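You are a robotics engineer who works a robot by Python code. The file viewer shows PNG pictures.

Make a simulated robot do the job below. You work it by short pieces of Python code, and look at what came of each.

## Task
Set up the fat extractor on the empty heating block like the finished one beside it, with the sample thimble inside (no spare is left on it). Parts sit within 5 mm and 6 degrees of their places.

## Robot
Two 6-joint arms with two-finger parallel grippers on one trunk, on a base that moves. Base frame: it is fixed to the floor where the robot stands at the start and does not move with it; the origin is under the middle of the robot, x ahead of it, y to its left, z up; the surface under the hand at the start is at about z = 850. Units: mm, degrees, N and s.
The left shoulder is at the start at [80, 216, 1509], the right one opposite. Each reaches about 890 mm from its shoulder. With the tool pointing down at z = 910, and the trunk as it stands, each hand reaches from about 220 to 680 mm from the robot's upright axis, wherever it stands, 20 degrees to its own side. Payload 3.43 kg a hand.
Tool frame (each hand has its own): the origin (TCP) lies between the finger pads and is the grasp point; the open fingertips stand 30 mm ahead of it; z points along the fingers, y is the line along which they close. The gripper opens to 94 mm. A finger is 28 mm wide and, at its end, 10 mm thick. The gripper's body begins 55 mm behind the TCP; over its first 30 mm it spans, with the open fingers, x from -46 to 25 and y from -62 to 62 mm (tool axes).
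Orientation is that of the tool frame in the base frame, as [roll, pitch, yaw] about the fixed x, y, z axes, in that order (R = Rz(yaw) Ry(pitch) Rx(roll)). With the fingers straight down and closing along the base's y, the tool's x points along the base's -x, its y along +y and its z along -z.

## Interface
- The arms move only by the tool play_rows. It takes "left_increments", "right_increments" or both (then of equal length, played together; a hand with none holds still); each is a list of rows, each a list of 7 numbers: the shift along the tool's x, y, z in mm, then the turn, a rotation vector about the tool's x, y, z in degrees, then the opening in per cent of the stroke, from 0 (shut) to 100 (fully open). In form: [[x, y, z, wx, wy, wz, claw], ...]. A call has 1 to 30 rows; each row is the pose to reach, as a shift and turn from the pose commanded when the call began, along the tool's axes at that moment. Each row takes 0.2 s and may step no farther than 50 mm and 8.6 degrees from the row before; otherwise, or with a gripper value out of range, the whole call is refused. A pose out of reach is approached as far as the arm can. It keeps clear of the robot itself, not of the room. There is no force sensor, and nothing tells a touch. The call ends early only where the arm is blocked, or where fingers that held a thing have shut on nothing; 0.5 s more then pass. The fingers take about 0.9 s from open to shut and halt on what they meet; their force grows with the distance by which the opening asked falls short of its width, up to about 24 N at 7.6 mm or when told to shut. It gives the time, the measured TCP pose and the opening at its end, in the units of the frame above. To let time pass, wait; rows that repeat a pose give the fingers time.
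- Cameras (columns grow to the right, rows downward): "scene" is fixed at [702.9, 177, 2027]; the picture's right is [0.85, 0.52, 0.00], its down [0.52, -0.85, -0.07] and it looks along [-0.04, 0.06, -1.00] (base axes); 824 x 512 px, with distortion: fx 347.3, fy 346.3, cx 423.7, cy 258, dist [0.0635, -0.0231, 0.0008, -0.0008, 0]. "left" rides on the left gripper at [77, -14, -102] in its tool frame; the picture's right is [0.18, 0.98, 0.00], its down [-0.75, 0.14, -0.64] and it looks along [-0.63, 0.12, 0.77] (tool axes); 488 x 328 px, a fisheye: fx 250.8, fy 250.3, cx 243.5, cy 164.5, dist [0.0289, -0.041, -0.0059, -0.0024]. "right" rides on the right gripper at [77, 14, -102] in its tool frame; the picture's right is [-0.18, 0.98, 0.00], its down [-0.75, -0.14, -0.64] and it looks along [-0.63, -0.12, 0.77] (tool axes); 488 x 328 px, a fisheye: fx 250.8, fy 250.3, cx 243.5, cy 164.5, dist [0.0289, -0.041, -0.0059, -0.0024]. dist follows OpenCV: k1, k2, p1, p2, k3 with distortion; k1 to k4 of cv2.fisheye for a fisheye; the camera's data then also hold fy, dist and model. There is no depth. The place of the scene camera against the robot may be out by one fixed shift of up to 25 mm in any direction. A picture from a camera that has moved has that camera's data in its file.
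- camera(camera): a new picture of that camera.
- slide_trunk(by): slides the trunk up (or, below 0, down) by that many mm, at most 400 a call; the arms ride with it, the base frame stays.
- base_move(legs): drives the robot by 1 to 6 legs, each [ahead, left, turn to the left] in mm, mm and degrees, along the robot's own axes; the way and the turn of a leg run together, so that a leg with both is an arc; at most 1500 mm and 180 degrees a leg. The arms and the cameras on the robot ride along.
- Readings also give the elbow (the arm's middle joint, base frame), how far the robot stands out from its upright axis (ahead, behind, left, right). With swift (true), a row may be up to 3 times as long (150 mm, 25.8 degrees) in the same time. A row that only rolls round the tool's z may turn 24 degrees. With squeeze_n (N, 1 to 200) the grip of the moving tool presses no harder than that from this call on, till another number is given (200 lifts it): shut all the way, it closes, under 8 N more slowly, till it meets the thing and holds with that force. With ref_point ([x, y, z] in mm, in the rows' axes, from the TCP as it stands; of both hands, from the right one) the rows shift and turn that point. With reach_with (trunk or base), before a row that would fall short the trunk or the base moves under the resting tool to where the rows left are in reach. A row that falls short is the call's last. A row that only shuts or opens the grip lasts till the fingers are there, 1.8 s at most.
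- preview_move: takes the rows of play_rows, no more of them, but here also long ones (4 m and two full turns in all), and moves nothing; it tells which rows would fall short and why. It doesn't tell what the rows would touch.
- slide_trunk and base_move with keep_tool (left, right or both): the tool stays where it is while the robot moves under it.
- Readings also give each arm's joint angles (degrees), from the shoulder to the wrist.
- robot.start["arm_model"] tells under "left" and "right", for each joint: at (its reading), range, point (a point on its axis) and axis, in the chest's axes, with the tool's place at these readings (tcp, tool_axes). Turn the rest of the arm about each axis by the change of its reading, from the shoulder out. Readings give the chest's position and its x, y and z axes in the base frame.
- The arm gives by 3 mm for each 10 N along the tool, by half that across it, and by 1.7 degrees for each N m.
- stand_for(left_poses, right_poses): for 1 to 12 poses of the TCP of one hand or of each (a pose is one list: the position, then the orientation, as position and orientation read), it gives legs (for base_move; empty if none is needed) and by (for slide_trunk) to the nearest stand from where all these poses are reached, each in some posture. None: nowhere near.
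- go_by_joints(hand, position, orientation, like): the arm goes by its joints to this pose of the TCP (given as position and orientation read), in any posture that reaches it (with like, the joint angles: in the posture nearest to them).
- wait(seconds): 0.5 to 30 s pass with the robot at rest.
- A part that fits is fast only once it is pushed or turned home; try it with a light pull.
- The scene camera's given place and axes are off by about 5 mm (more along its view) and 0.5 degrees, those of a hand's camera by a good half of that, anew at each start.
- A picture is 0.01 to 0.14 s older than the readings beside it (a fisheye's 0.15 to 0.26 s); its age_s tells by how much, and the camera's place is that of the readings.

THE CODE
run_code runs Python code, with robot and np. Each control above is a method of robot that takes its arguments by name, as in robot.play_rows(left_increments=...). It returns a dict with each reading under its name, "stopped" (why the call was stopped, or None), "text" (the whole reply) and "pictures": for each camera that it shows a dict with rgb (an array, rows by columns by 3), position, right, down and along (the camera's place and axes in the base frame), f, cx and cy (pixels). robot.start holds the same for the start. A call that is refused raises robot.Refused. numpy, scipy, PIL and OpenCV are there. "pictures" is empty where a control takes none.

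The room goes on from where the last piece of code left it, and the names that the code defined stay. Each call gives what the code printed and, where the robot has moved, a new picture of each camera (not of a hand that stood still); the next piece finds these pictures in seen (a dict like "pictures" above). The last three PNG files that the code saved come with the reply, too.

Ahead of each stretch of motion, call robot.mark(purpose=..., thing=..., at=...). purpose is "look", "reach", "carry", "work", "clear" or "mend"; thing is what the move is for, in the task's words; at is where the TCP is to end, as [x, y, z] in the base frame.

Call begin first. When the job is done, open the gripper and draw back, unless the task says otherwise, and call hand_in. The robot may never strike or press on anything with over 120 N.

Request:
begin()

```text
The code runs in /workdir/runs/start0.
time: 0.0
left_position: [571.4, 216.0, 999.1]
left_orientation: [-180.0, 0.0, -180.0]
left_grip_width: 93.9
left_joint angles: [0.0, 22.3, 0.0, 77.5, 0.0, -99.8, 0.0]
left_elbow: [249.0, 215.7, 1190.0]
right_position: [594.5, -193.0, 1106.4]
right_orientation: [179.9, 0.0, 180.0]
right_grip_width: 94.1
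right_joint angles: [-2.6, 29.4, 0.0, 85.8, 0.0, -115.1, 2.6]
right_elbow: [290.8, -203.4, 1211.4]
trunk travel left (down, up): [-840.0, 0.0]
robot x, y, heading: [-0.1, 1.3, -0.2]
stands out: [639.0, 332.0, 305.0, 304.0]
chest position: [0.3, 0.6, 1508.7]
chest axes: [[1.0, 0.0, -0.0003], [0.0, 1.0, 0.0], [0.0003, 0.0, 1.0]]
at 0 s; pictures: scene, right, left
```

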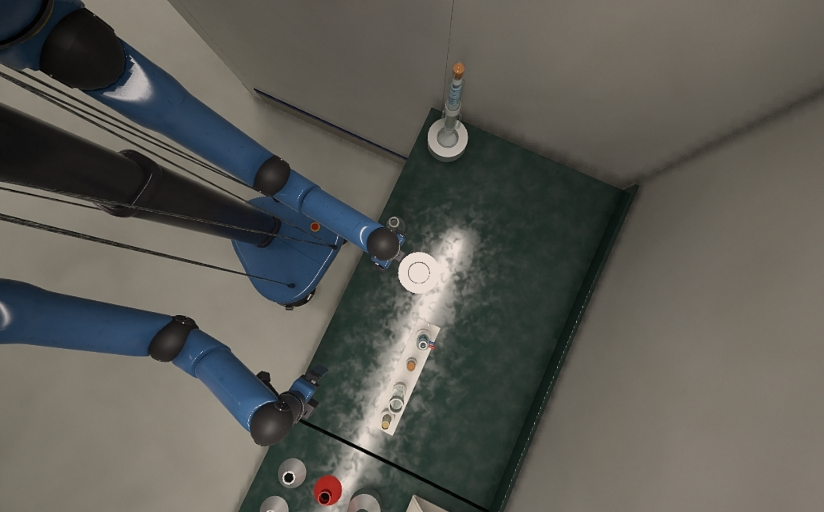

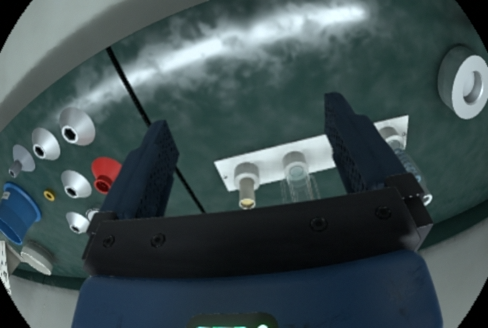

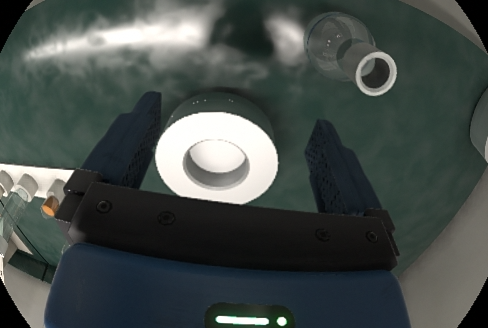

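```python
from PIL import Image
import cv2, json
P=robot.start['pictures']
for k,v in P.items():
    print(k,{a:(b if a!='rgb' else b.shape) for a,b in v.items()})
print({k:v for k,v in robot.start.items() if k not in('pictures',)})
def crop(p,box,s,name):
    im=Image.fromarray(p['rgb'] if isinstance(p,dict) else p).crop(box)
    im=im.resize((int(im.width*s),int(im.height*s)),Image.BICUBIC); im.save(name)
crop(P['scene'],(400,40,500,180),8,'a.png')
crop(P['scene'],(350,300,470,450),8,'b.png')
crop(P['scene'],(350,190,470,310),8,'c.png')
```

```text
scene {'position': array([ 702.9,  177. , 2027. ]), 'right': array([0.8535, 0.5212, 0.    ]), 'down': array([ 0.5198, -0.8513, -0.0717]), 'along': array([-0.0374,  0.0612, -0.9974]), 'f': 347.3, 'cx': 423.7, 'cy': 258.0, 'fy': 346.3, 'dist': array([ 0.0635, -0.0231,  0.0008, -0.0008,  0.    ]), 'model': 'radial', 'age_s': 0.052, 'rgb': (512, 824, 3)}
right {'position': array([ 516.4, -177.5, 1208.6]), 'right': array([1.836e-01, 9.830e-01, 1.000e-04]), 'down': array([ 0.754 , -0.1409,  0.6416]), 'along': array([ 0.6307, -0.1177, -0.7669]), 'f': 250.8, 'cx': 243.5, 'cy': 164.5, 'fy': 250.3, 'dist': array([ 0.0289, -0.041 , -0.0059, -0.0024]), 'model': 'fisheye', 'age_s': 0.176, 'rgb': (328, 488, 3)}
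left {'position': array([ 494.6,  202.7, 1100.3]), 'right': array([-0.1828,  0.9831,  0.0011]), 'down': array([0.7541, 0.1395, 0.6417]), 'along': array([ 0.6308,  0.1181, -0.7669]), 'f': 250.8, 'cx': 243.5, 'cy': 164.5, 'fy': 250.3, 'dist': array([ 0.0289, -0.041 , -0.0059, -0.0024]), 'model': 'fisheye', 'age_s': 0.175, 'rgb': (328, 488, 3)}
{'stopped': None, 'text': 'time: 0.0\nleft_position: [571.4, 216.0, 999.1]\nleft_orientation: [-180.0, 0.0, -180.0]\nleft_grip_width: 93.9\nleft_joint angles: [0.0, 22.3, 0.0, 77.5, 0.0, -99.8, 0.0]\nleft_elbow: [249.0, 215.7, 1190.0]\nright_position: [594.5, -193.0, 1106.4]\nright_orientation: [179.9, 0.0, 180.0]\nright_grip_width: 94.1\nright_joint angles: [-2.6, 29.4, 0.0, 85.8, 0.0, -115.1, 2.6]\nright_elbow: [290.8, -203.4, 1211.4]\ntrunk travel left (down, up): [-840.0, 0.0]\nrobot x, y, heading: [-0.1, 1.3, -0.2]\nstands out: [639.0, 332.0, 305.0, 304.0]\nchest position: [0.3, 0.6, 1508.7]\nchest axes: [[1.0, 0.0, -0.0003], [0.0, 1.0, 0.0], [0.0003, 0.0, 1.0]]', 'time': 0.0, 'left_position': [571.4, 216.0, 999.1], 'left_orientation': [-180.0, 0.0, -180.0], 'left_grip_width': 93.9, 'left_joint angles': [0.0, 22.3, 0.0, 77.5, 0.0, -99.8, 0.0], 'left_elbow': [249.0, 215.7, 1190.0], 'right_position': [594.5, -193.0, 1106.4], 'right_orientation': [179.9, 0.0, 180.0], 'right_grip_width': 94.1, 'right_joint angles': [-2.6, 29.4, 0.0, 85.8, 0.0, -115.1, 2.6], 'right_elbow': [290.8, -203.4, 1211.4], 'trunk travel left (down, up)': [-840.0, 0.0], 'robot x, y, heading': [-0.1, 1.3, -0.2], 'stands out': [639.0, 332.0, 305.0, 304.0], 'chest position': [0.3, 0.6, 1508.7], 'chest axes': [[1.0, 0.0, -0.0003], [0.0, 1.0, 0.0], [0.0003, 0.0, 1.0]], 'arm_model': {'left': {'at': [0.04, 22.28, 0.0, 77.55, 0.0, -99.82, -0.04], 'range': [[-107.0, 107.0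], [-66.0, 124.0], [0.0, 0.0], [2.0, 147.0], [-164.0, 164.0], [-115.0, 115.0], [-172.0, 172.0]], 'point': [[79.6, 215.6, 102.1], [79.6, 215.6, 0.2], [120.8, 215.7, -100.4], [251.3, 215.8, -321.1], [357.8, 215.8, -340.2], [570.5, 216.0, -303.3], [570.6, 216.0, -373.3]], 'axis': [[-0.0003, 0.0, 1.0], [0.0007, -1.0, 0.0], [0.0, 0.0, 0.0], [0.0007, -1.0, 0.0], [-0.9853, -0.0007, -0.1709], [0.0008, -1.0, -0.0001], [-0.0003, -0.0001, 1.0]], 'slides': [False, False, False, False, False, False, False], 'tcp': [570.6, 216.0, -508.3], 'tool_axes': [[-1.0, 0.0, -0.0003], [0.0, 1.0, 0.0001], [0.0003, 0.0001, -1.0]]}, 'right': {'at': [-2.57, 29.37, 0.0, 85.76, 0.0, -115.13, 2.56], 'range': [[-107.0, 107.0], [-66.0, 124.0], [0.0, 0.0], [2.0, 147.0], [-164.0, 164.0], [-115.0, 115.0], [-172.0, 172.0]], 'point': [[79.6, -215.6, 102.1], [79.6, -215.6, 0.2], [132.9, -213.2, -94.5], [289.5, -206.2, -297.4], [397.1, -201.4, -287.7], [592.4, -192.7, -196.0], [592.4, -192.7, -266.0]], 'axis': [[0.0003, 0.0, -1.0], [0.0448, -0.999, 0.0], [0.0, 0.0, 0.0], [0.0448, -0.999, 0.0], [0.9043, 0.0405, 0.4249], [0.0447, -0.999, 0.0001], [0.0003, -0.0001, -1.0]], 'slides': [False, False, False, False, False, False, False], 'tcp': [592.4, -192.7, -401.0], 'tool_axes': [[-1.0, 0.0, -0.0003], [0.0, 1.0, -0.0001], [0.0003, -0.0001, -1.0]]}}}
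at 0 s; pictures: a.png, b.png, c.png
```

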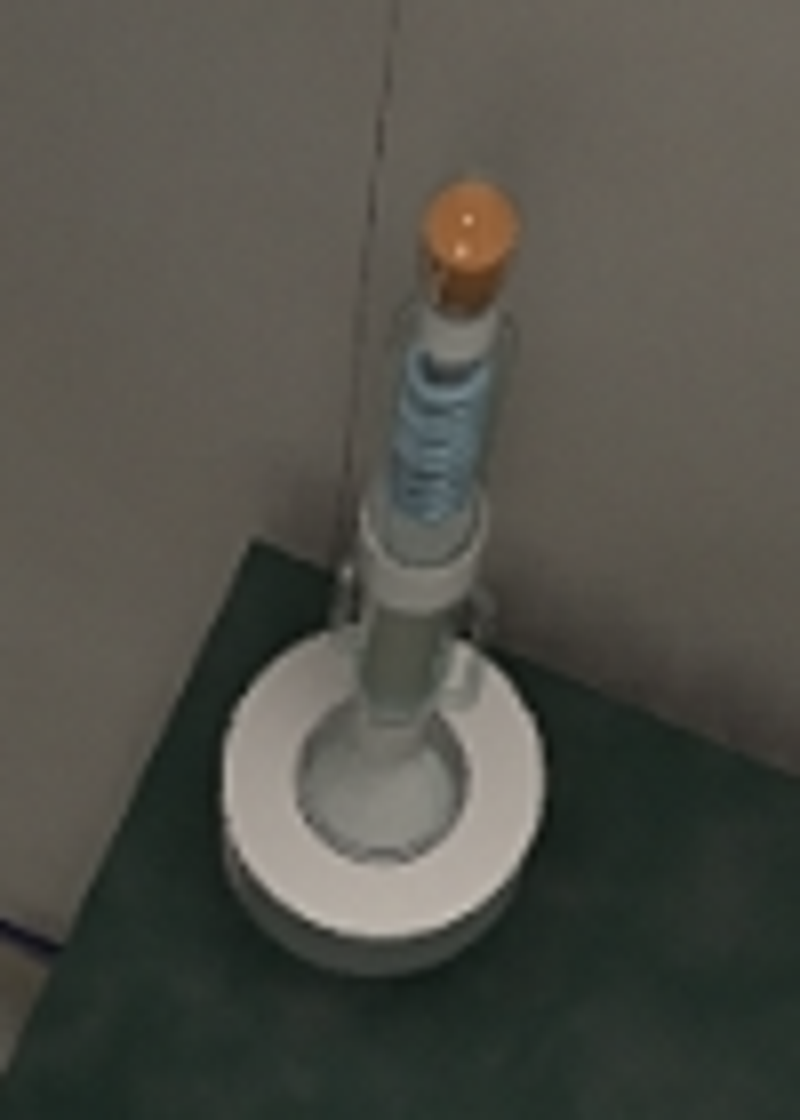

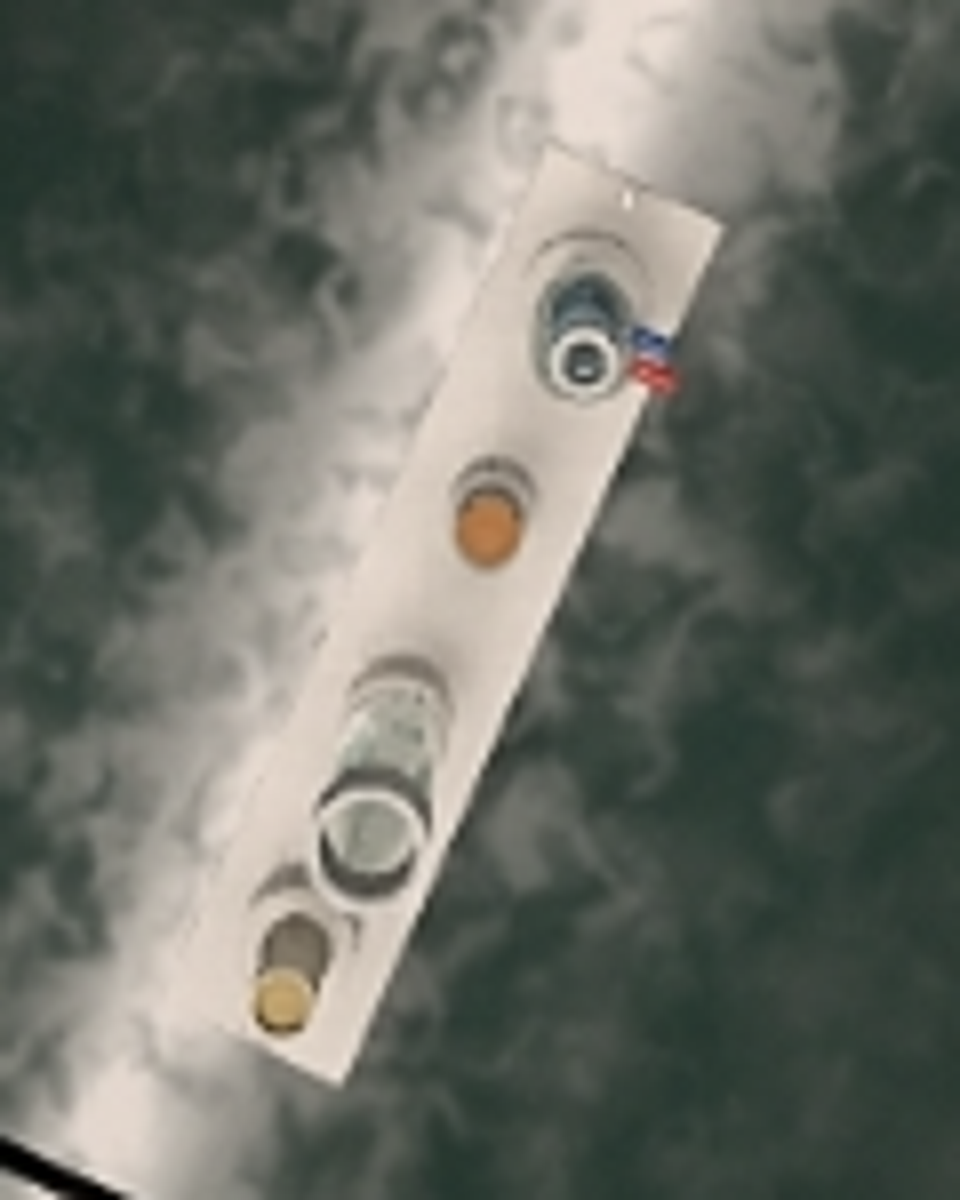

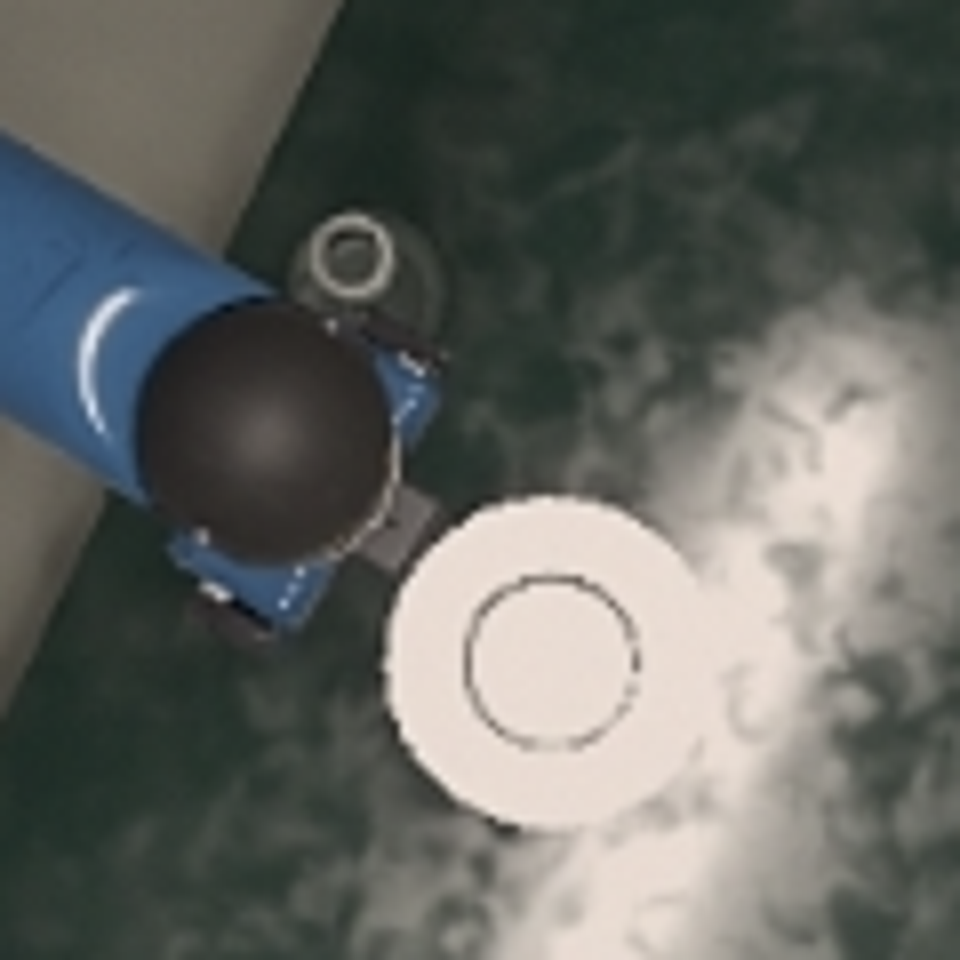

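```python
crop(P['right'],(200,80,488,230),5,'a.png')
crop(P['left'],(130,0,420,220),4.5,'b.png')
crop(P['left'],(0,140,110,290),7,'c.png')
def ray(p,u,v):
    K=np.array([[p['f'],0,p['cx']],[0,p['fy'],p['cy']],[0,0,1.]])
    pt=np.array([[[u,v]]],float)
    if p['model']=='fisheye':
        xd=(u-p['cx'])/p['f']; yd=(v-p['cy'])/p['fy']; rd=np.hypot(xd,yd)
        k=p['dist']; th=rd
        for i in range(30):
            f=th*(1+k[0]*th**2+k[1]*th**4+k[2]*th**6+k[3]*th**8)-rd
            df=1+3*k[0]*th**2+5*k[1]*th**4+7*k[2]*th**6+9*k[3]*th**8
            th-=f/df
        d=np.array([np.sin(th)*xd/max(rd,1e-9),np.sin(th)*yd/max(rd,1e-9),np.cos(th)])
    else:
        n=cv2.undistortPoints(pt,K,np.array(p['dist'],float))[0,0]
        d=np.array([n[0],n[1],1.])
    w=d[0]*np.array(p['right'])+d[1]*np.array(p['down'])+d[2]*np.array(p['along'])
    return np.array(p['position'],float),w/np.linalg.norm(w)
def atz(p,u,v,z):
    o,d=ray(p,u,v); return o+d*(z-o[2])/d[2]
def proj(p,X):
    X=np.atleast_2d(np.array(X,float))-np.array(p['position'])
    c=np.stack([X@np.array(p['right']),X@np.array(p['down']),X@np.array(p['along'])],1)
    k=p['dist']
    if p['model']=='fisheye':
        r=np.hypot(c[:,0],c[:,1]); th=np.arctan2(r,c[:,2])
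        rd=th*(1+k[0]*th**2+k[1]*th**4+k[2]*th**6+k[3]*th**8)
        x=rd*c[:,0]/np.maximum(r,1e-9); y=rd*c[:,1]/np.maximum(r,1e-9)
    else:
        a=c[:,0]/c[:,2]; b=c[:,1]/c[:,2]; r2=a*a+b*b
        s=1+k[0]*r2+k[1]*r2*r2+k[4]*r2**3
        x=a*s+2*k[2]*a*b+k[3]*(r2+2*a*a); y=b*s+k[2]*(r2+2*b*b)+2*k[3]*a*b
    return np.stack([p['f']*x+p['cx'],p['fy']*y+p['cy']],1)
def tri(*obs):
    A=np.zeros((3,3));b=np.zeros(3);R=[]
    for p,u,v in obs:
        o,d=ray(p,u,v); M=np.eye(3)-np.outer(d,d); A+=M;b+=M@o;R.append((o,M))
    X=np.linalg.solve(A,b)
    return X,[np.linalg.norm(M@(X-o)) for o,M in R]
np.set_printoptions(precision=1,suppress=True)
S=P['scene']
def sc(x0,y0,s,u,v): return (x0+(u+.5)/s-.5,y0+(v+.5)/s-.5)
for n,uv,zs in [('block',sc(350,190,8,552,662),[850,900]),('flask top',sc(350,190,8,352,255),[900,960]),('cond top',sc(350,300,8,583,360),[900,1050]),('orange',sc(350,300,8,490,535),[850,950]),('ext',sc(350,300,8,370,840),[850,1000]),('thim',sc(350,300,8,282,1000),[850,950]),('refblock',sc(400,40,8,384,782),[850,900]),('reftop',sc(400,40,8,470,225),[1200,1250,1300])]:
    print(n,[atz(S,*uv,z) for z in zs])
```

```text
block [array([669.3, 198.6, 850. ]), array([670.7, 197.6, 900. ])]
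flask top [array([513.7, 297.5, 900. ]), array([523.8, 291.1, 960. ])]
cond top [array([801.6,   7.7, 900. ]), array([ 788.5,   30.2, 1050. ])]
orange [array([810.1, -80.1, 850. ]), array([801. , -58.3, 950. ])]
ext [array([ 831.6, -208.1,  850. ]), array([ 815.2, -159. , 1000. ])]
thim [array([ 834., -279.,  850.]), array([ 822.9, -240.3,  950. ])]
refblock [array([510.4, 650.9, 850. ]), array([518.6, 630.7, 900. ])]
reftop [array([ 500.4,  671.4, 1200. ]), array([ 512.6,  641.5, 1250. ]), array([ 524.9,  611.6, 1300. ])]
at 0 s; pictures: a.png, b.png, c.png
```

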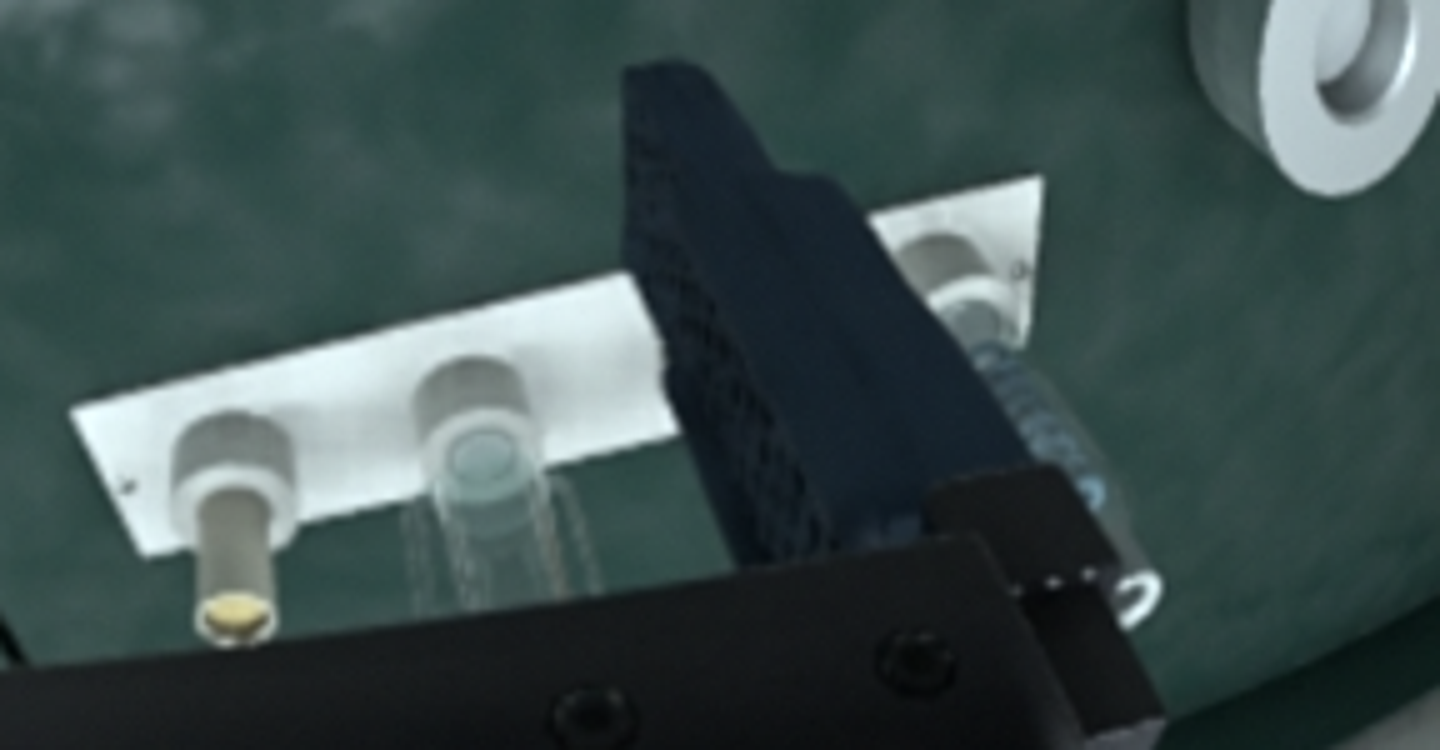

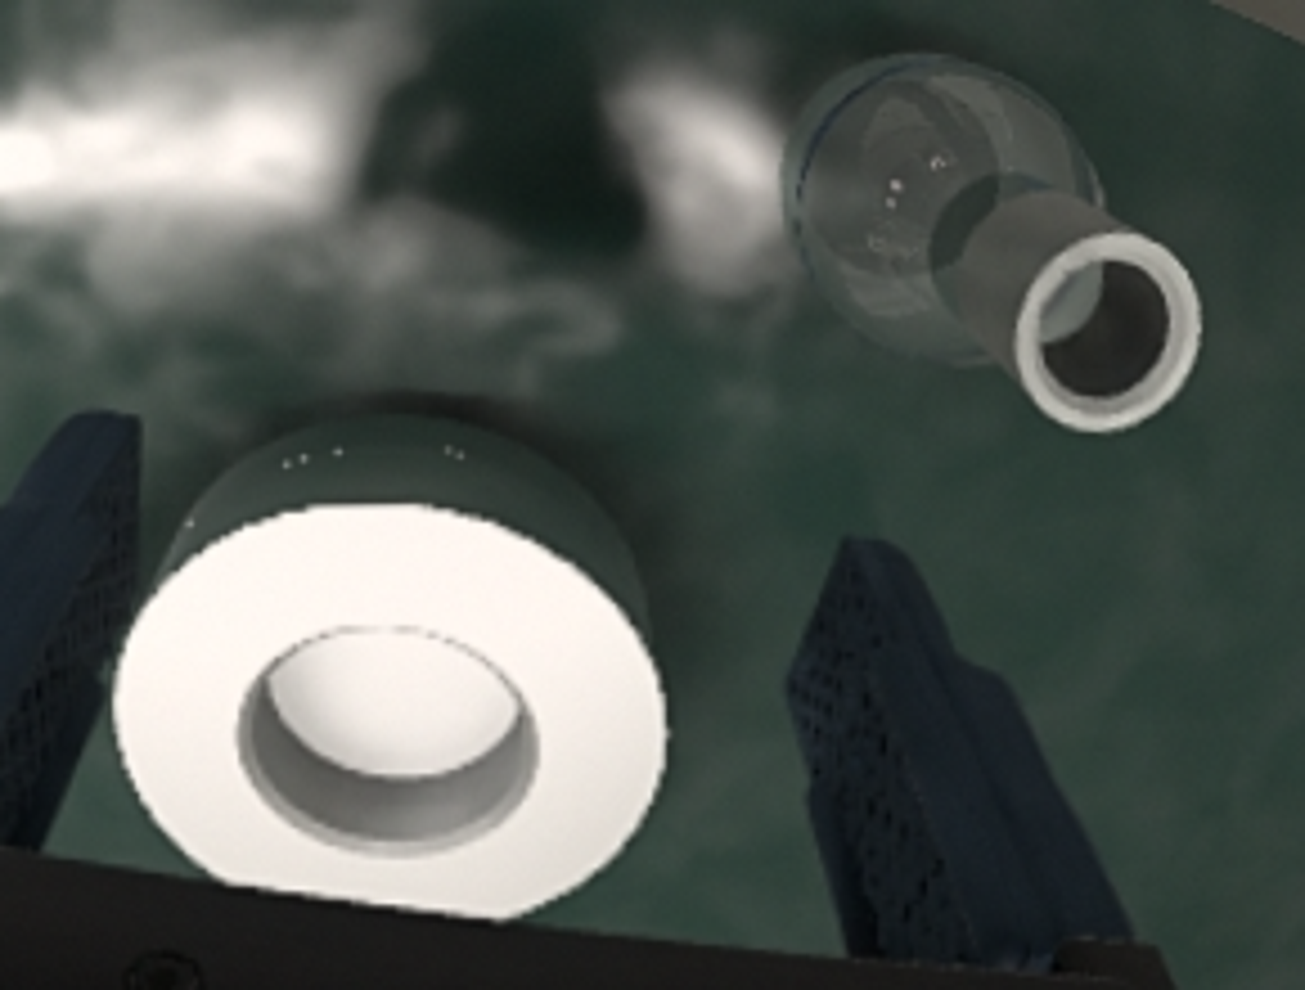

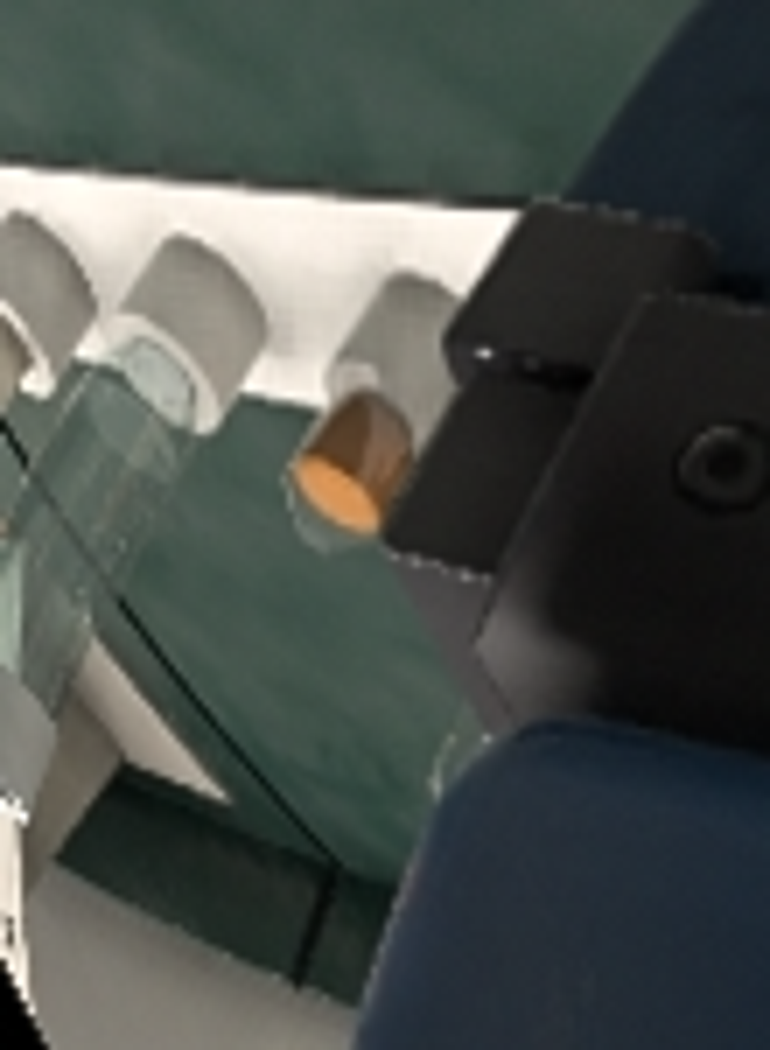

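```python
def snap(c,n=4):
    ps=[robot.camera(camera=c)['pictures'][c] for i in range(n)]
    p=dict(ps[-1]); p['rgb']=np.mean([q['rgb'].astype(float) for q in ps],0).round().astype(np.uint8)
    p['sd']=np.std([q['rgb'].astype(float) for q in ps],0).mean()
    return p
S0=snap('scene',8);L0=snap('left',6);R0=snap('right',6)
print(S0['sd'],L0['sd'],R0['sd'],L0['position'],R0['position'])
print(robot.camera(camera='left')['text'])
def gam(p,g=0.6): return (255*(p['rgb']/255.)**g).astype(np.uint8)
crop(gam(S0),(425,55,485,165),12,'a.png')
crop(gam(S0),(400,320,450,380),16,'b.png')
crop(gam(S0),(370,375,420,440),16,'c.png')
print('flask',tri((L0,*sc(130,0,4.5,1107,332)),(S0,*sc(350,190,8,352,255))))
print('block',tri((L0,*sc(130,0,4.5,388,745)),(S0,*sc(350,190,8,552,662)),(R0,472,85)))
print('block LR',tri((L0,*sc(130,0,4.5,388,745)),(R0,472,85)))
print('thim',tri((R0,*sc(200,80,5,236,620)),(S0,*sc(350,300,8,282,1000))))
print('cond',tri((R0,*sc(200,80,5,1132,600)),(S0,*sc(350,300,8,583,360))))
print('corner',tri((R0,*sc(200,80,5,1043,176)),(S0,*sc(350,300,8,548,143))))
print('corner',tri((R0,*sc(200,80,5,145,558)),(S0,*sc(350,300,8,341,1086))))
print('screw',tri((R0,*sc(200,80,5,1019,269)),(S0,*sc(350,300,8,627,203))))
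print('extholder',tri((R0,*sc(200,80,5,481,455)),(L0,*sc(0,140,7,157,375))))
print('orange',tri((S0,*sc(350,300,8,490,535)),(L0,*sc(0,140,7,337,495))))
```

```text
0.6904947417562772 2.438441384294057 3.3814709694575105 [ 494.6  202.7 1100.3] [ 516.4 -177.5 1208.6]
taken
flask (array([522.8, 291.7, 959.2]), [np.float64(0.9397304691425876), np.float64(0.9397304691428398)])
block (array([666.9, 202.3, 899.8]), [np.float64(3.033374737799069), np.float64(6.056955039374847), np.float64(3.65651208386766)])
block LR (array([664.6, 205.1, 900.3]), [np.float64(0.5396136962671823), np.float64(0.5396136962672828)])
thim (array([ 822.2, -235.6,  941.7]), [np.float64(7.4349253292781405), np.float64(7.4349253292780935)])
cond (array([ 786.7,   30.4, 1020.9]), [np.float64(6.16640147690599), np.float64(6.1664014769060636)])
corner (array([742.2,  73.2, 867.4]), [np.float64(5.044971170490372), np.float64(5.044971170490546)])
corner (array([ 868.6, -281. ,  861.8]), [np.float64(8.261426226470451), np.float64(8.261426226470553)])
screw (array([782.5,  70. , 867.3]), [np.float64(5.688079822031657), np.float64(5.688079822031623)])
extholder (array([ 807.2, -141.1,  889.5]), [np.float64(1.2294257747598711), np.float64(1.2294257747598452)])
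orange (array([806.9, -65.3, 905.5]), [np.float64(3.222435746492798), np.float64(3.2224357464929057)])
at 0 s; pictures: a.png, b.png, c.png
```

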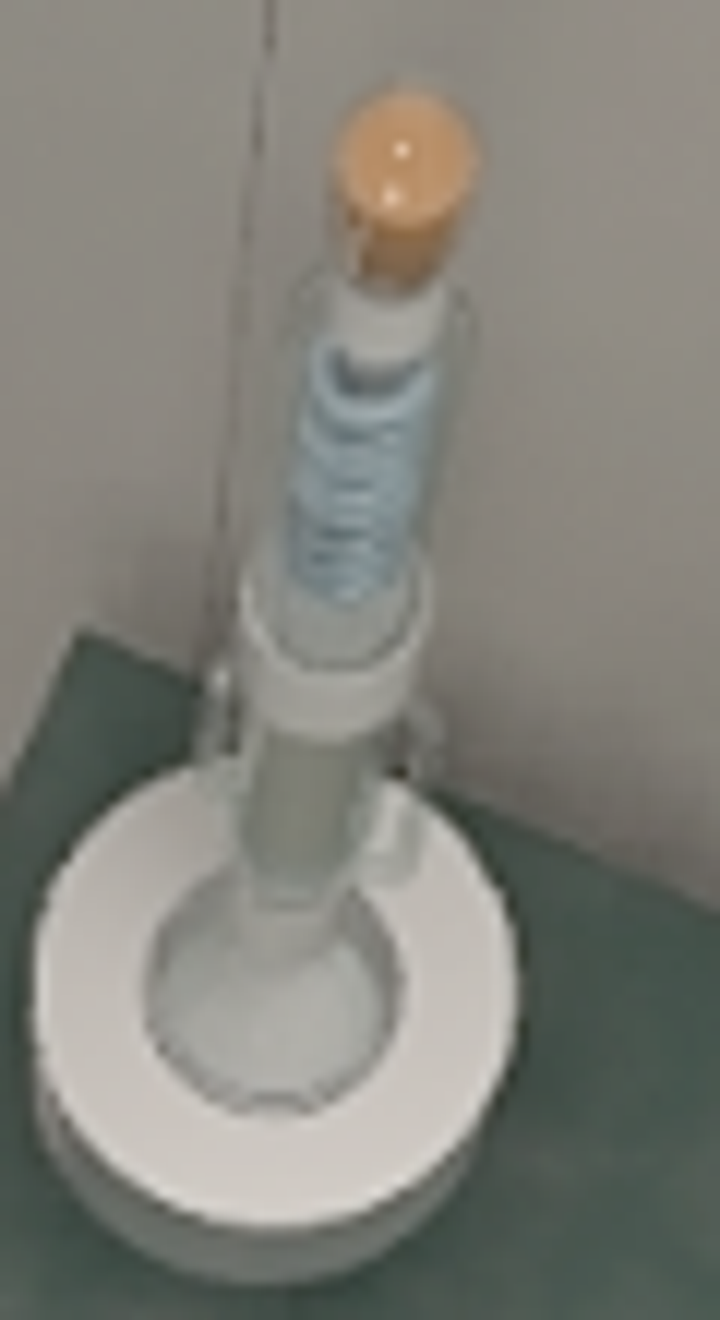

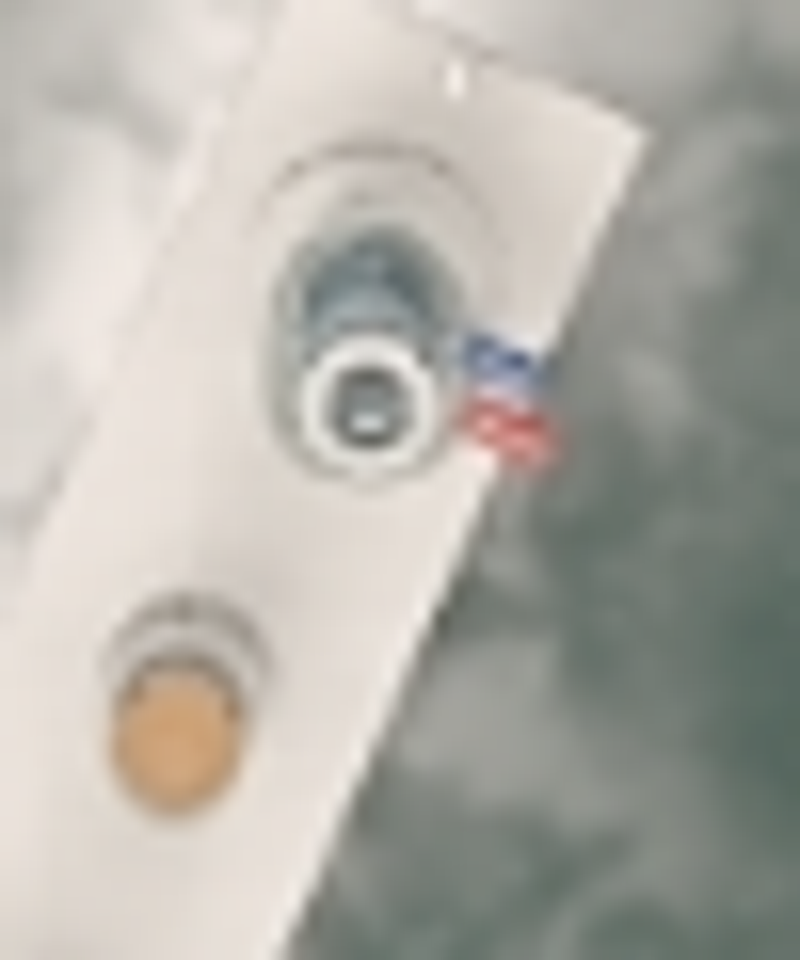

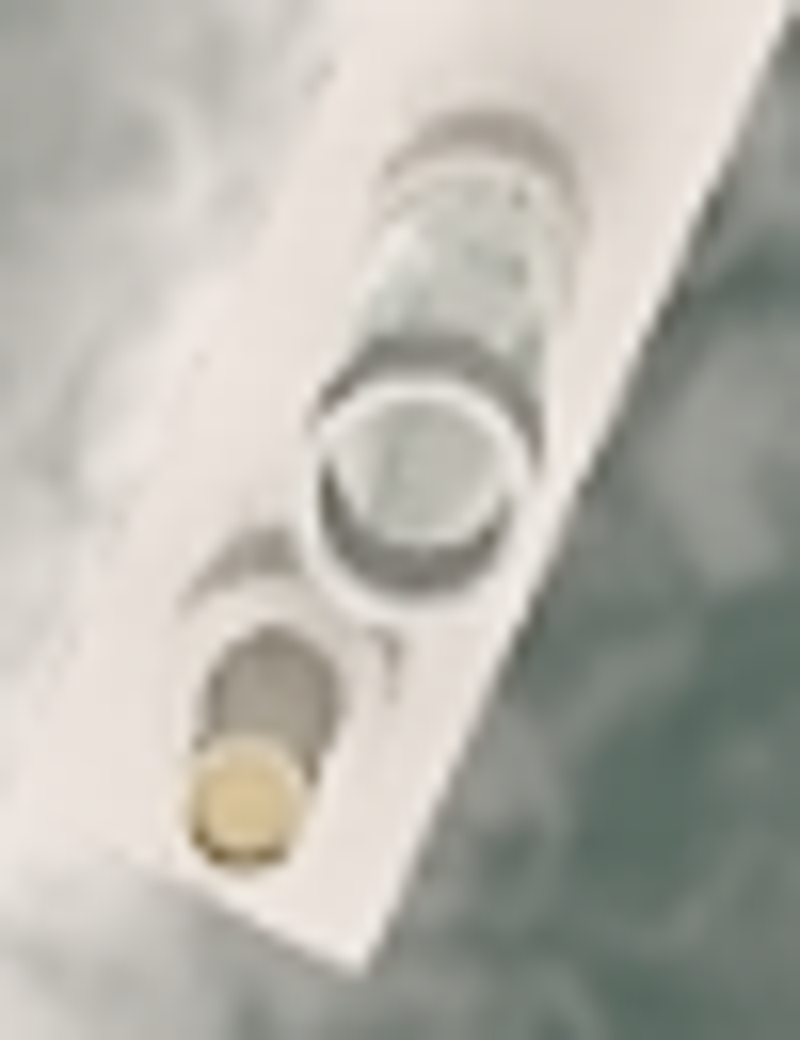

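```python
from scipy.spatial.transform import Rotation as Rot
from scipy.optimize import least_squares
from scipy.ndimage import map_coordinates, gaussian_filter
from PIL import ImageDraw
def circ(c,r,n=90,a0=0,a1=360):
    a=np.radians(np.linspace(a0,a1,n)); return np.array(c,float)+r*np.stack([np.cos(a),np.sin(a),0*a],1)
def show(p,box,s,name,curves=(),pts=(),g=0.75,grid=10):
    im=Image.fromarray(gam(p,g)).crop(box); im=im.resize((int(im.width*s),int(im.height*s)),Image.BICUBIC)
    d=ImageDraw.Draw(im)
    T=lambda uv:(np.atleast_2d(uv)-np.array(box[:2])+.5)*s-.5
    if grid:
        for u in range((box[0]//grid+1)*grid,box[2],grid):
            x=T([u,0])[0,0]; d.line([(x,0),(x,8)],fill='yellow'); d.text((x+2,8),str(u),fill='yellow')
        for v in range((box[1]//grid+1)*grid,box[3],grid):
            y=T([0,v])[0,1]; d.line([(0,y),(8,y)],fill='yellow'); d.text((10,y-5),str(v),fill='yellow')
    for c in curves:
        for x,y in T(proj(p,c)): d.ellipse([x-1,y-1,x+1,y+1],fill='red')
    for q in pts:
        for x,y in T(q): d.ellipse([x-1.5,y-1.5,x+1.5,y+1.5],fill='cyan')
    im.save(name)
def edges(p,curve,sign,w=3.0,thr=4,cen=None):
    # sign +1: brighter outward
    g=gaussian_filter(p['rgb'].astype(float).mean(2),0.5)
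    uv=proj(p,curve); t=np.gradient(uv,axis=0); t/=np.linalg.norm(t,axis=1)[:,None]
    n=np.stack([t[:,1],-t[:,0]],1); c=uv.mean(0) if cen is None else proj(p,cen)[0]
    if ((uv-c)*n).sum()<0:n=-n
    s=np.arange(-w,w+.01,.1); out=[]
    for q,m in zip(uv,n):
        if not(2<q[0]<g.shape[1]-3 and 2<q[1]<g.shape[0]-3):continue
        pr=map_coordinates(g,[q[1]+s*m[1],q[0]+s*m[0]],order=3,mode='nearest'); d=np.gradient(pr,s)*sign
        i=d.argmax()
        if 0<i<len(s)-1 and d[i]>thr: out.append(q+s[i]*m)
    return np.array(out)
def fitc(p,pts,z):
    X=np.array([atz(p,u,v,z) for u,v in pts])[:,:2]
    r=least_squares(lambda a:np.linalg.norm(X-a[:2],axis=1)-a[2],[*X.mean(0),20],loss='soft_l1',f_scale=.4)
    return r.x,np.median(abs(r.fun))
cs=[circ([664.6,205.1,900],67),circ([664.6,205.1,900],36),circ([522.8,291.7,959],16.5)]
show(L0,(140,0,420,220),5,'a.png',cs)
show(R0,(400,30,488,140),10,'b.png',cs)
show(S0,(375,205,450,300),10,'c.png',cs)
for uv in [(432,108),(300,390),(240,511),(624,190)]: print(atz(S0,*uv,855))
```

```text
[411.9 709.  855. ]
[ 541. -327.  855.]
[ 583.9 -722.   855. ]
[1114.9  797.6  855. ]
at 0 s; pictures: a.png, b.png, c.png
```

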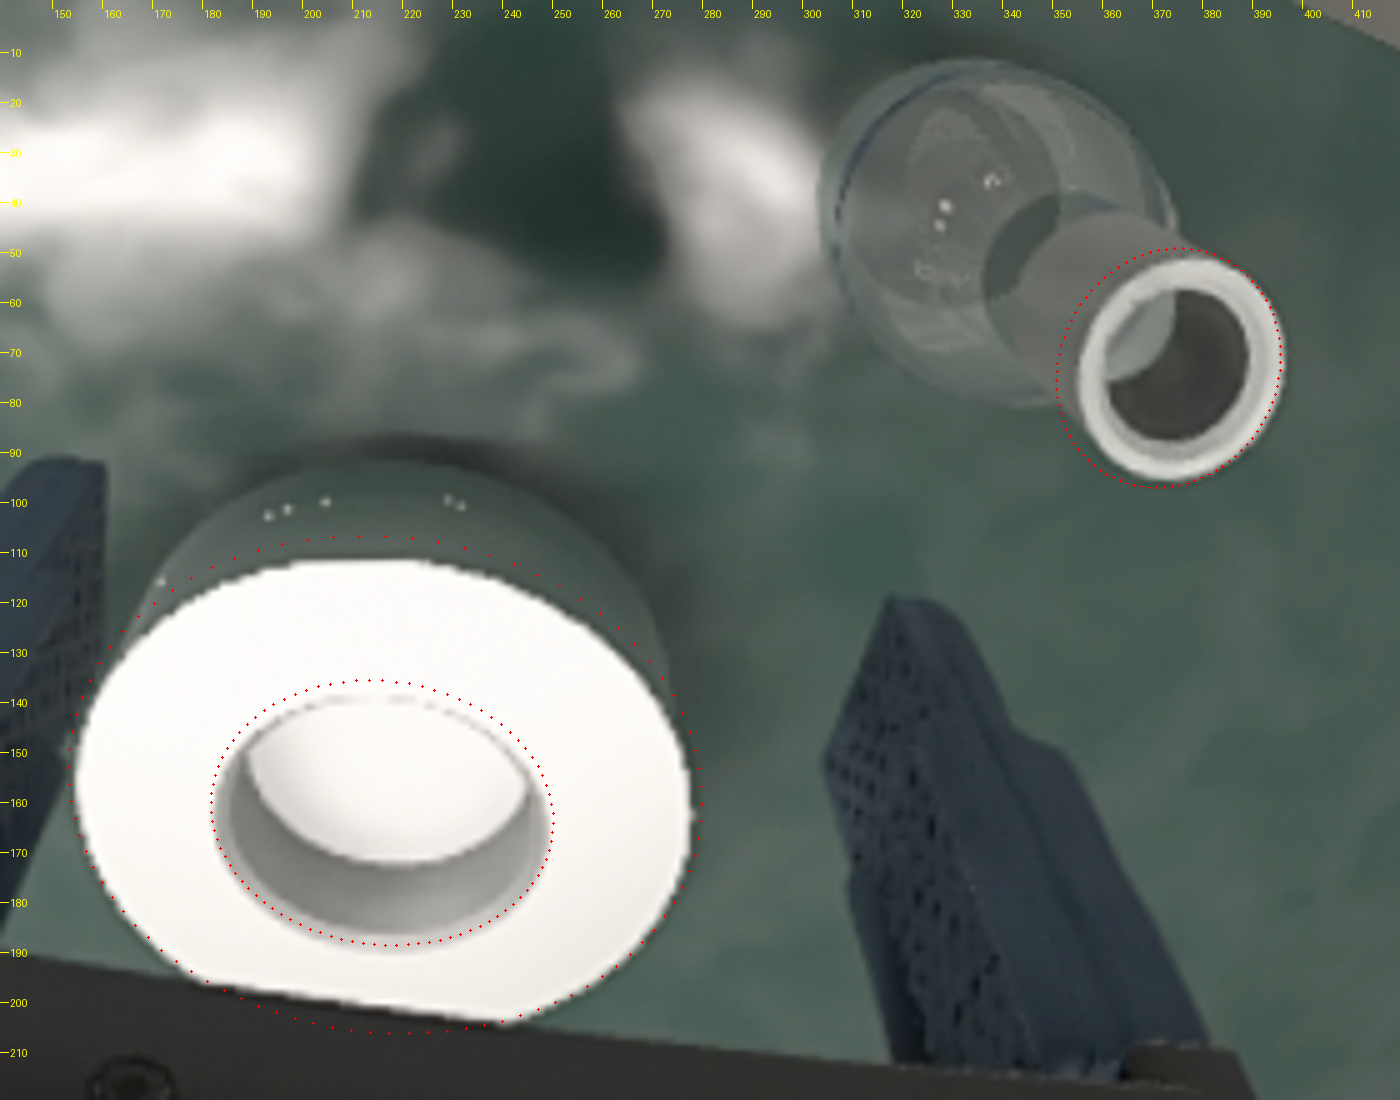

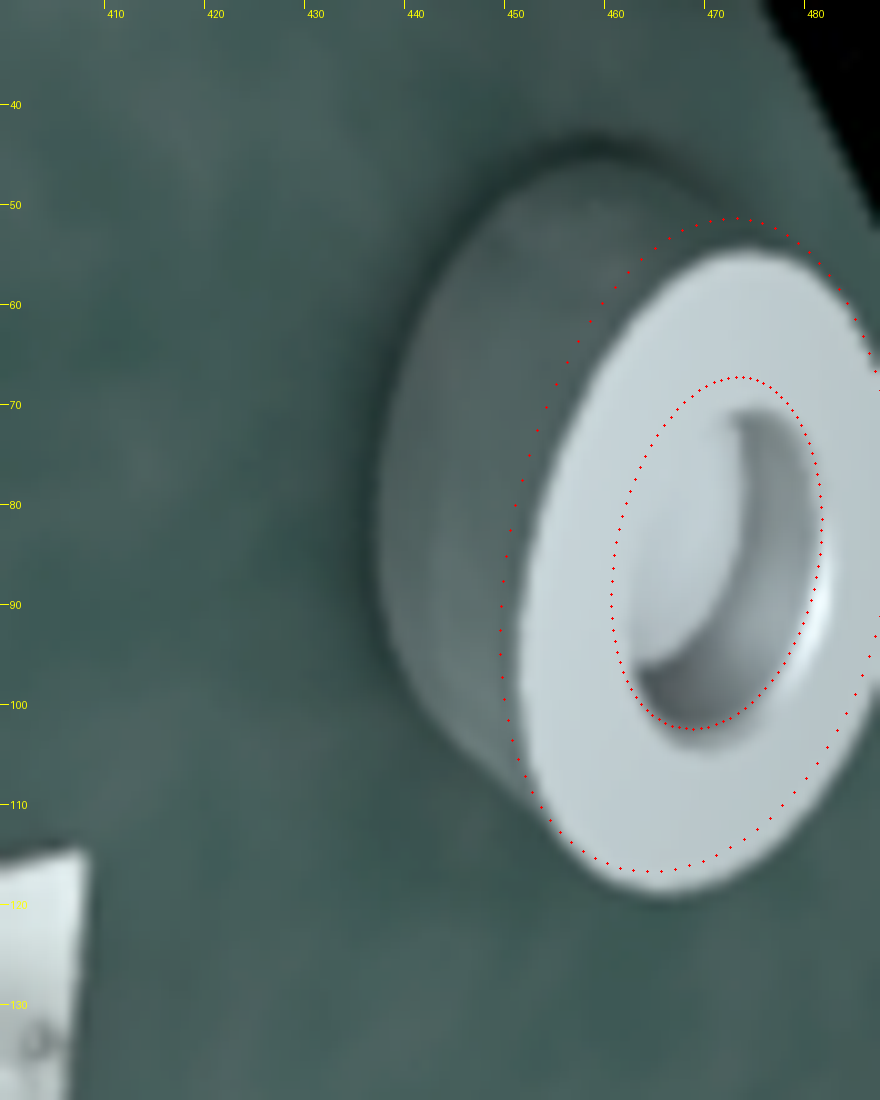

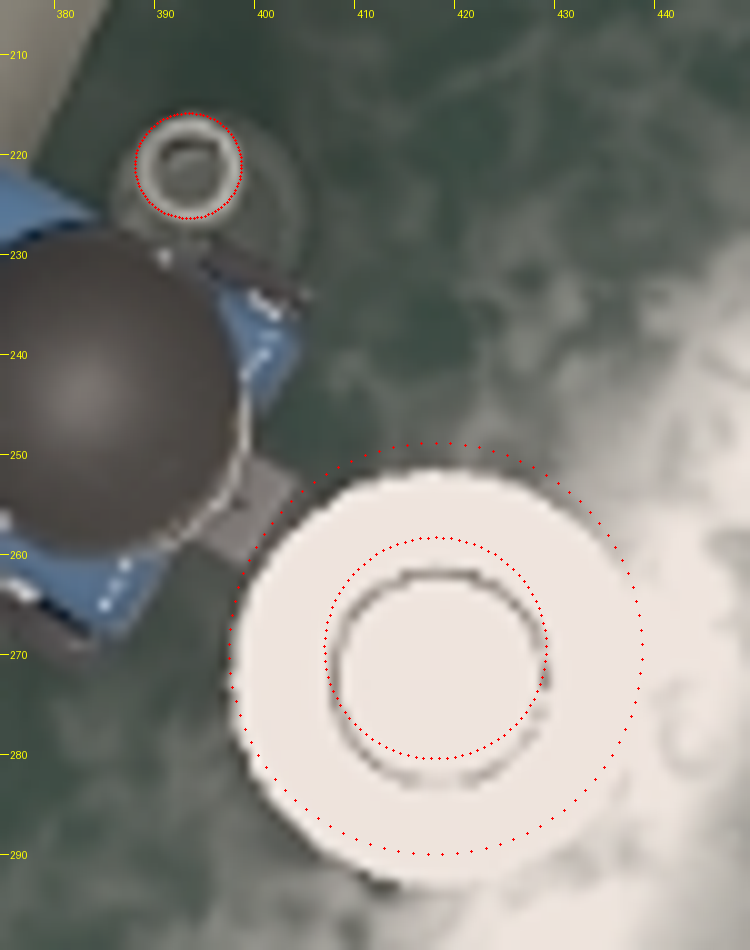

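```python
def corr(p,c):
    q=dict(p); R=np.stack([p['right'],p['down'],p['along']],1)
    U,_,Vt=np.linalg.svd(R); R=U@Vt
    q['position']=np.array(p['position'])+R@c[:3]
    R=R@Rot.from_rotvec(np.radians(c[3:])).as_matrix()
    q['right'],q['down'],q['along']=R.T; return q
PIC={'S0':(S0,'scene'),'L0':(L0,'left'),'R0':(R0,'right')}
V={}; PRI={}; OBS=[]
def var(n,v,sd=None):
    V[n]=np.atleast_1d(np.array(v,float)).copy()
    PRI[n]=(V[n].copy(),np.ones(len(V[n]))*(100 if sd is None else np.array(sd)))
var('scene',np.zeros(6),[12,12,14,.4,.4,.4]); var('left',np.zeros(6),[2,2,3,.25,.25,.25]); var('right',np.zeros(6),[2,2,3,.25,.25,.25])
def addpic(n,p,c):
    PIC[n]=(p,c)
    if c!='scene': var('n'+n,np.zeros(6),[.4,.4,.4,.06,.06,.06])
for n,(p,c) in list(PIC.items()): addpic(n,p,c)
def cam(n,W=None):
    W=W or V; p,c=PIC[n]; return corr(p,W[c]+W.get('n'+n,0))
def rays(p,pts):
    R=np.stack([p['right'],p['down'],p['along']],1)
    return np.array([np.linalg.solve(R,ray(p,u,v)[1]) for u,v in pts])
def ocirc(tag,pic,fn,pts,sd=.5):
    global OBS
    OBS=[o for o in OBS if (o[0],o[1])!=(tag,pic)]
    pts=np.array(pts,float); OBS.append((tag,pic,'c',fn,pts,sd*max(1,np.sqrt(len(pts)/8)),rays(PIC[pic][0],pts)))
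def opt(tag,pic,fn,uv,sd=.6):
    global OBS
    OBS=[o for o in OBS if (o[0],o[1])!=(tag,pic)]
    OBS.append((tag,pic,'p',fn,np.array(uv,float),sd,None))
def ores(o,W,C):
    tag,pic,k,fn,pts,sd,rr=o; p=C[pic]
    if k=='p': return (proj(p,fn(W))[0]-pts)
    c,r=fn(W); c=np.array(c)
    d=rr@np.stack([p['right'],p['down'],p['along']]); X=p['position']+d*((c[2]-p['position'][2])/d[:,2])[:,None]
    a=np.arctan2(X[:,1]-c[1],X[:,0]-c[0])
    f=lambda a:proj(p,c+r*np.stack([np.cos(a),np.sin(a),0*a],1))
    for i in range(2):
        q=f(a); t=(f(a+1e-3)-q)/1e-3
        if i==0: a=a+np.clip(((pts-q)*t).sum(1)/(t*t).sum(1),-.3,.3)
    t/=np.linalg.norm(t,axis=1)[:,None]
    return (pts-q)[:,0]*t[:,1]-(pts-q)[:,1]*t[:,0]
def solve(pr=True,only=None):
    ks=list(V); ix=np.cumsum([0]+[len(V[k]) for k in ks])
    un=lambda x:{k:x[ix[i]:ix[i+1]] for i,k in enumerate(ks)}
    def f(x):
        W=un(x); C={n:cam(n,W) for n in PIC}
        r=[]
        for o in OBS:
            e=ores(o,W,C); e=np.sign(e)*np.sqrt(2*(np.sqrt(1+e*e)-1)+1e-14); r.append(e/o[5])
        return np.concatenate(r+[(W[k]-PRI[k][0])/PRI[k][1] for k in ks])
    r=least_squares(f,np.concatenate([V[k] for k in ks]),diff_step=None,x_scale='jac',max_nfev=30)
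    V.update({k:v.copy() for k,v in un(r.x).items()}); sd=un(np.sqrt(np.diag(np.linalg.inv(r.jac.T@r.jac))))
    if pr:
        with np.printoptions(precision=2):
            for k in ks:
                if not(k[0]=='n' and k[1:] in PIC): print(k,V[k],'+-',sd[k])
        C={n:cam(n) for n in PIC}
        print([(o[0],o[1],round(float(np.median(abs(ores(o,V,C)))),2)) for o in OBS])
var('blk',[667,205,902,66]); var('fl',[523,293,959,15.3]); var('tab',[850],5)
fb=lambda W:(W['blk'][:3],W['blk'][3]); ff=lambda W:(W['fl'][:3],W['fl'][3])
e1=edges(L0,circ([667,205,900],65,80,50,320),-1,4); ocirc('blk','L0',fb,e1)
e2=edges(R0,circ([668,209,900],66,80),-1,3); ocirc('blk','R0',fb,e2)
e3=edges(S0,circ([670.7,197.6,900],66,60,80,290),-1,3,15); ocirc('blk','S0',fb,e3,.3)
e4=edges(L0,circ([523,293,959],15.3,60),-1,3); ocirc('fl','L0',ff,e4)
e5=edges(S0,circ([523.5,291.5,959],16,30),-1,1.5); ocirc('fl','S0',ff,e5,.3)
# rack plate: centre x,y,z, yaw, half length, half width
var('rk',[803,-100,856,7,185,42])
def rk(W,a,b,dz=0):
    r=W['rk']; y=np.radians(r[3]); return np.array([r[0]+a*np.cos(y)-b*np.sin(y),r[1]+a*np.sin(y)+b*np.cos(y),r[2]+dz])
cr=lambda i,j:(lambda W:rk(W,i*W['rk'][5],j*W['rk'][4]))
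opt('c-+','R0',cr(-1,1),(408.2,115.0));opt('c--','R0',cr(-1,-1),(213.2,162.3));opt('c+-','R0',cr(1,-1),sc(200,80,5,145,559))
opt('c-+','S0',cr(-1,1),sc(350,300,8,548,143));opt('c+-','S0',cr(1,-1),sc(350,300,8,341,1088),.4);opt('c++','S0',cr(1,1),sc(350,300,8,725,228),.4)
var('scr',[175]); fs=lambda s:(lambda W:rk(W,0,s*W['scr'][0],1))
opt('s+','R0',fs(1),sc(200,80,5,1017,269));opt('s-','R0',fs(-1),sc(200,80,5,127,485));opt('s+','S0',fs(1),sc(350,300,8,627,200))
var('th',[818,-228,945]); opt('th','R0',lambda W:W['th'][:3],sc(200,80,5,236,620));opt('th','S0',lambda W:W['th'][:3],sc(370,375,16,245,806),.4)
var('co',[787,30,1021]); opt('co','R0',lambda W:W['co'][:3],sc(200,80,5,1132,600),1);opt('co','S0',lambda W:W['co'][:3],sc(400,320,16,369,405),.3)
solve()
cs=[circ(*fb(V)),circ(*ff(V)),circ([*V['blk'][:2],850],V['blk'][3])]
show(cam('L0'),(140,0,420,220),5,'a.png',cs,[e1,e4])
show(cam('R0'),(400,30,488,140),10,'b.png',cs,[e2])
show(cam('S0'),(375,205,450,300),10,'c.png',cs,[e3,e5])
```

```text
scene [ 2.63 -8.01 17.2  -0.02  0.04 -0.01] +- [6.72 5.73 7.05 0.29 0.33 0.27]
left [ 0.72  0.99 -1.08 -0.1   0.14 -0.02] +- [1.9  1.68 2.36 0.23 0.23 0.24]
right [-1.07 -0.47  1.06  0.05 -0.12  0.01] +- [1.89 1.7  2.31 0.22 0.21 0.19]
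blk [668.89 206.57 900.51  65.88] +- [2.54 2.2  3.11 0.6 ]
fl [523.68 299.07 953.55  16.06] +- [2.07 2.84 3.33 0.26]
tab [850.] +- [5.]
rk [805.9  -98.36 856.79   6.89 184.18  40.03] +- [3.54 2.22 3.86 0.28 1.7  0.77]
scr [176.25] +- [1.8]
th [ 821.58 -230.82  936.49] +- [4.11 2.9  3.85]
co [ 789.02   36.45 1014.3 ] +- [3.28 2.05 3.19]
[('blk', 'L0', 0.13), ('blk', 'R0', 0.09), ('blk', 'S0', 0.12), ('fl', 'L0', 0.08), ('fl', 'S0', 0.08), ('c-+', 'R0', 0.21), ('c--', 'R0', 0.24), ('c+-', 'R0', 0.2), ('c-+', 'S0', 0.1), ('c+-', 'S0', 0.05), ('c++', 'S0', 0.21), ('s+', 'R0', 0.37), ('s-', 'R0', 0.14), ('s+', 'S0', 0.16), ('th', 'R0', 0.1), ('th', 'S0', 0.06), ('co', 'R0', 0.55), ('co', 'S0', 0.07)]
at 0 s; pictures: a.png, b.png, c.png
```

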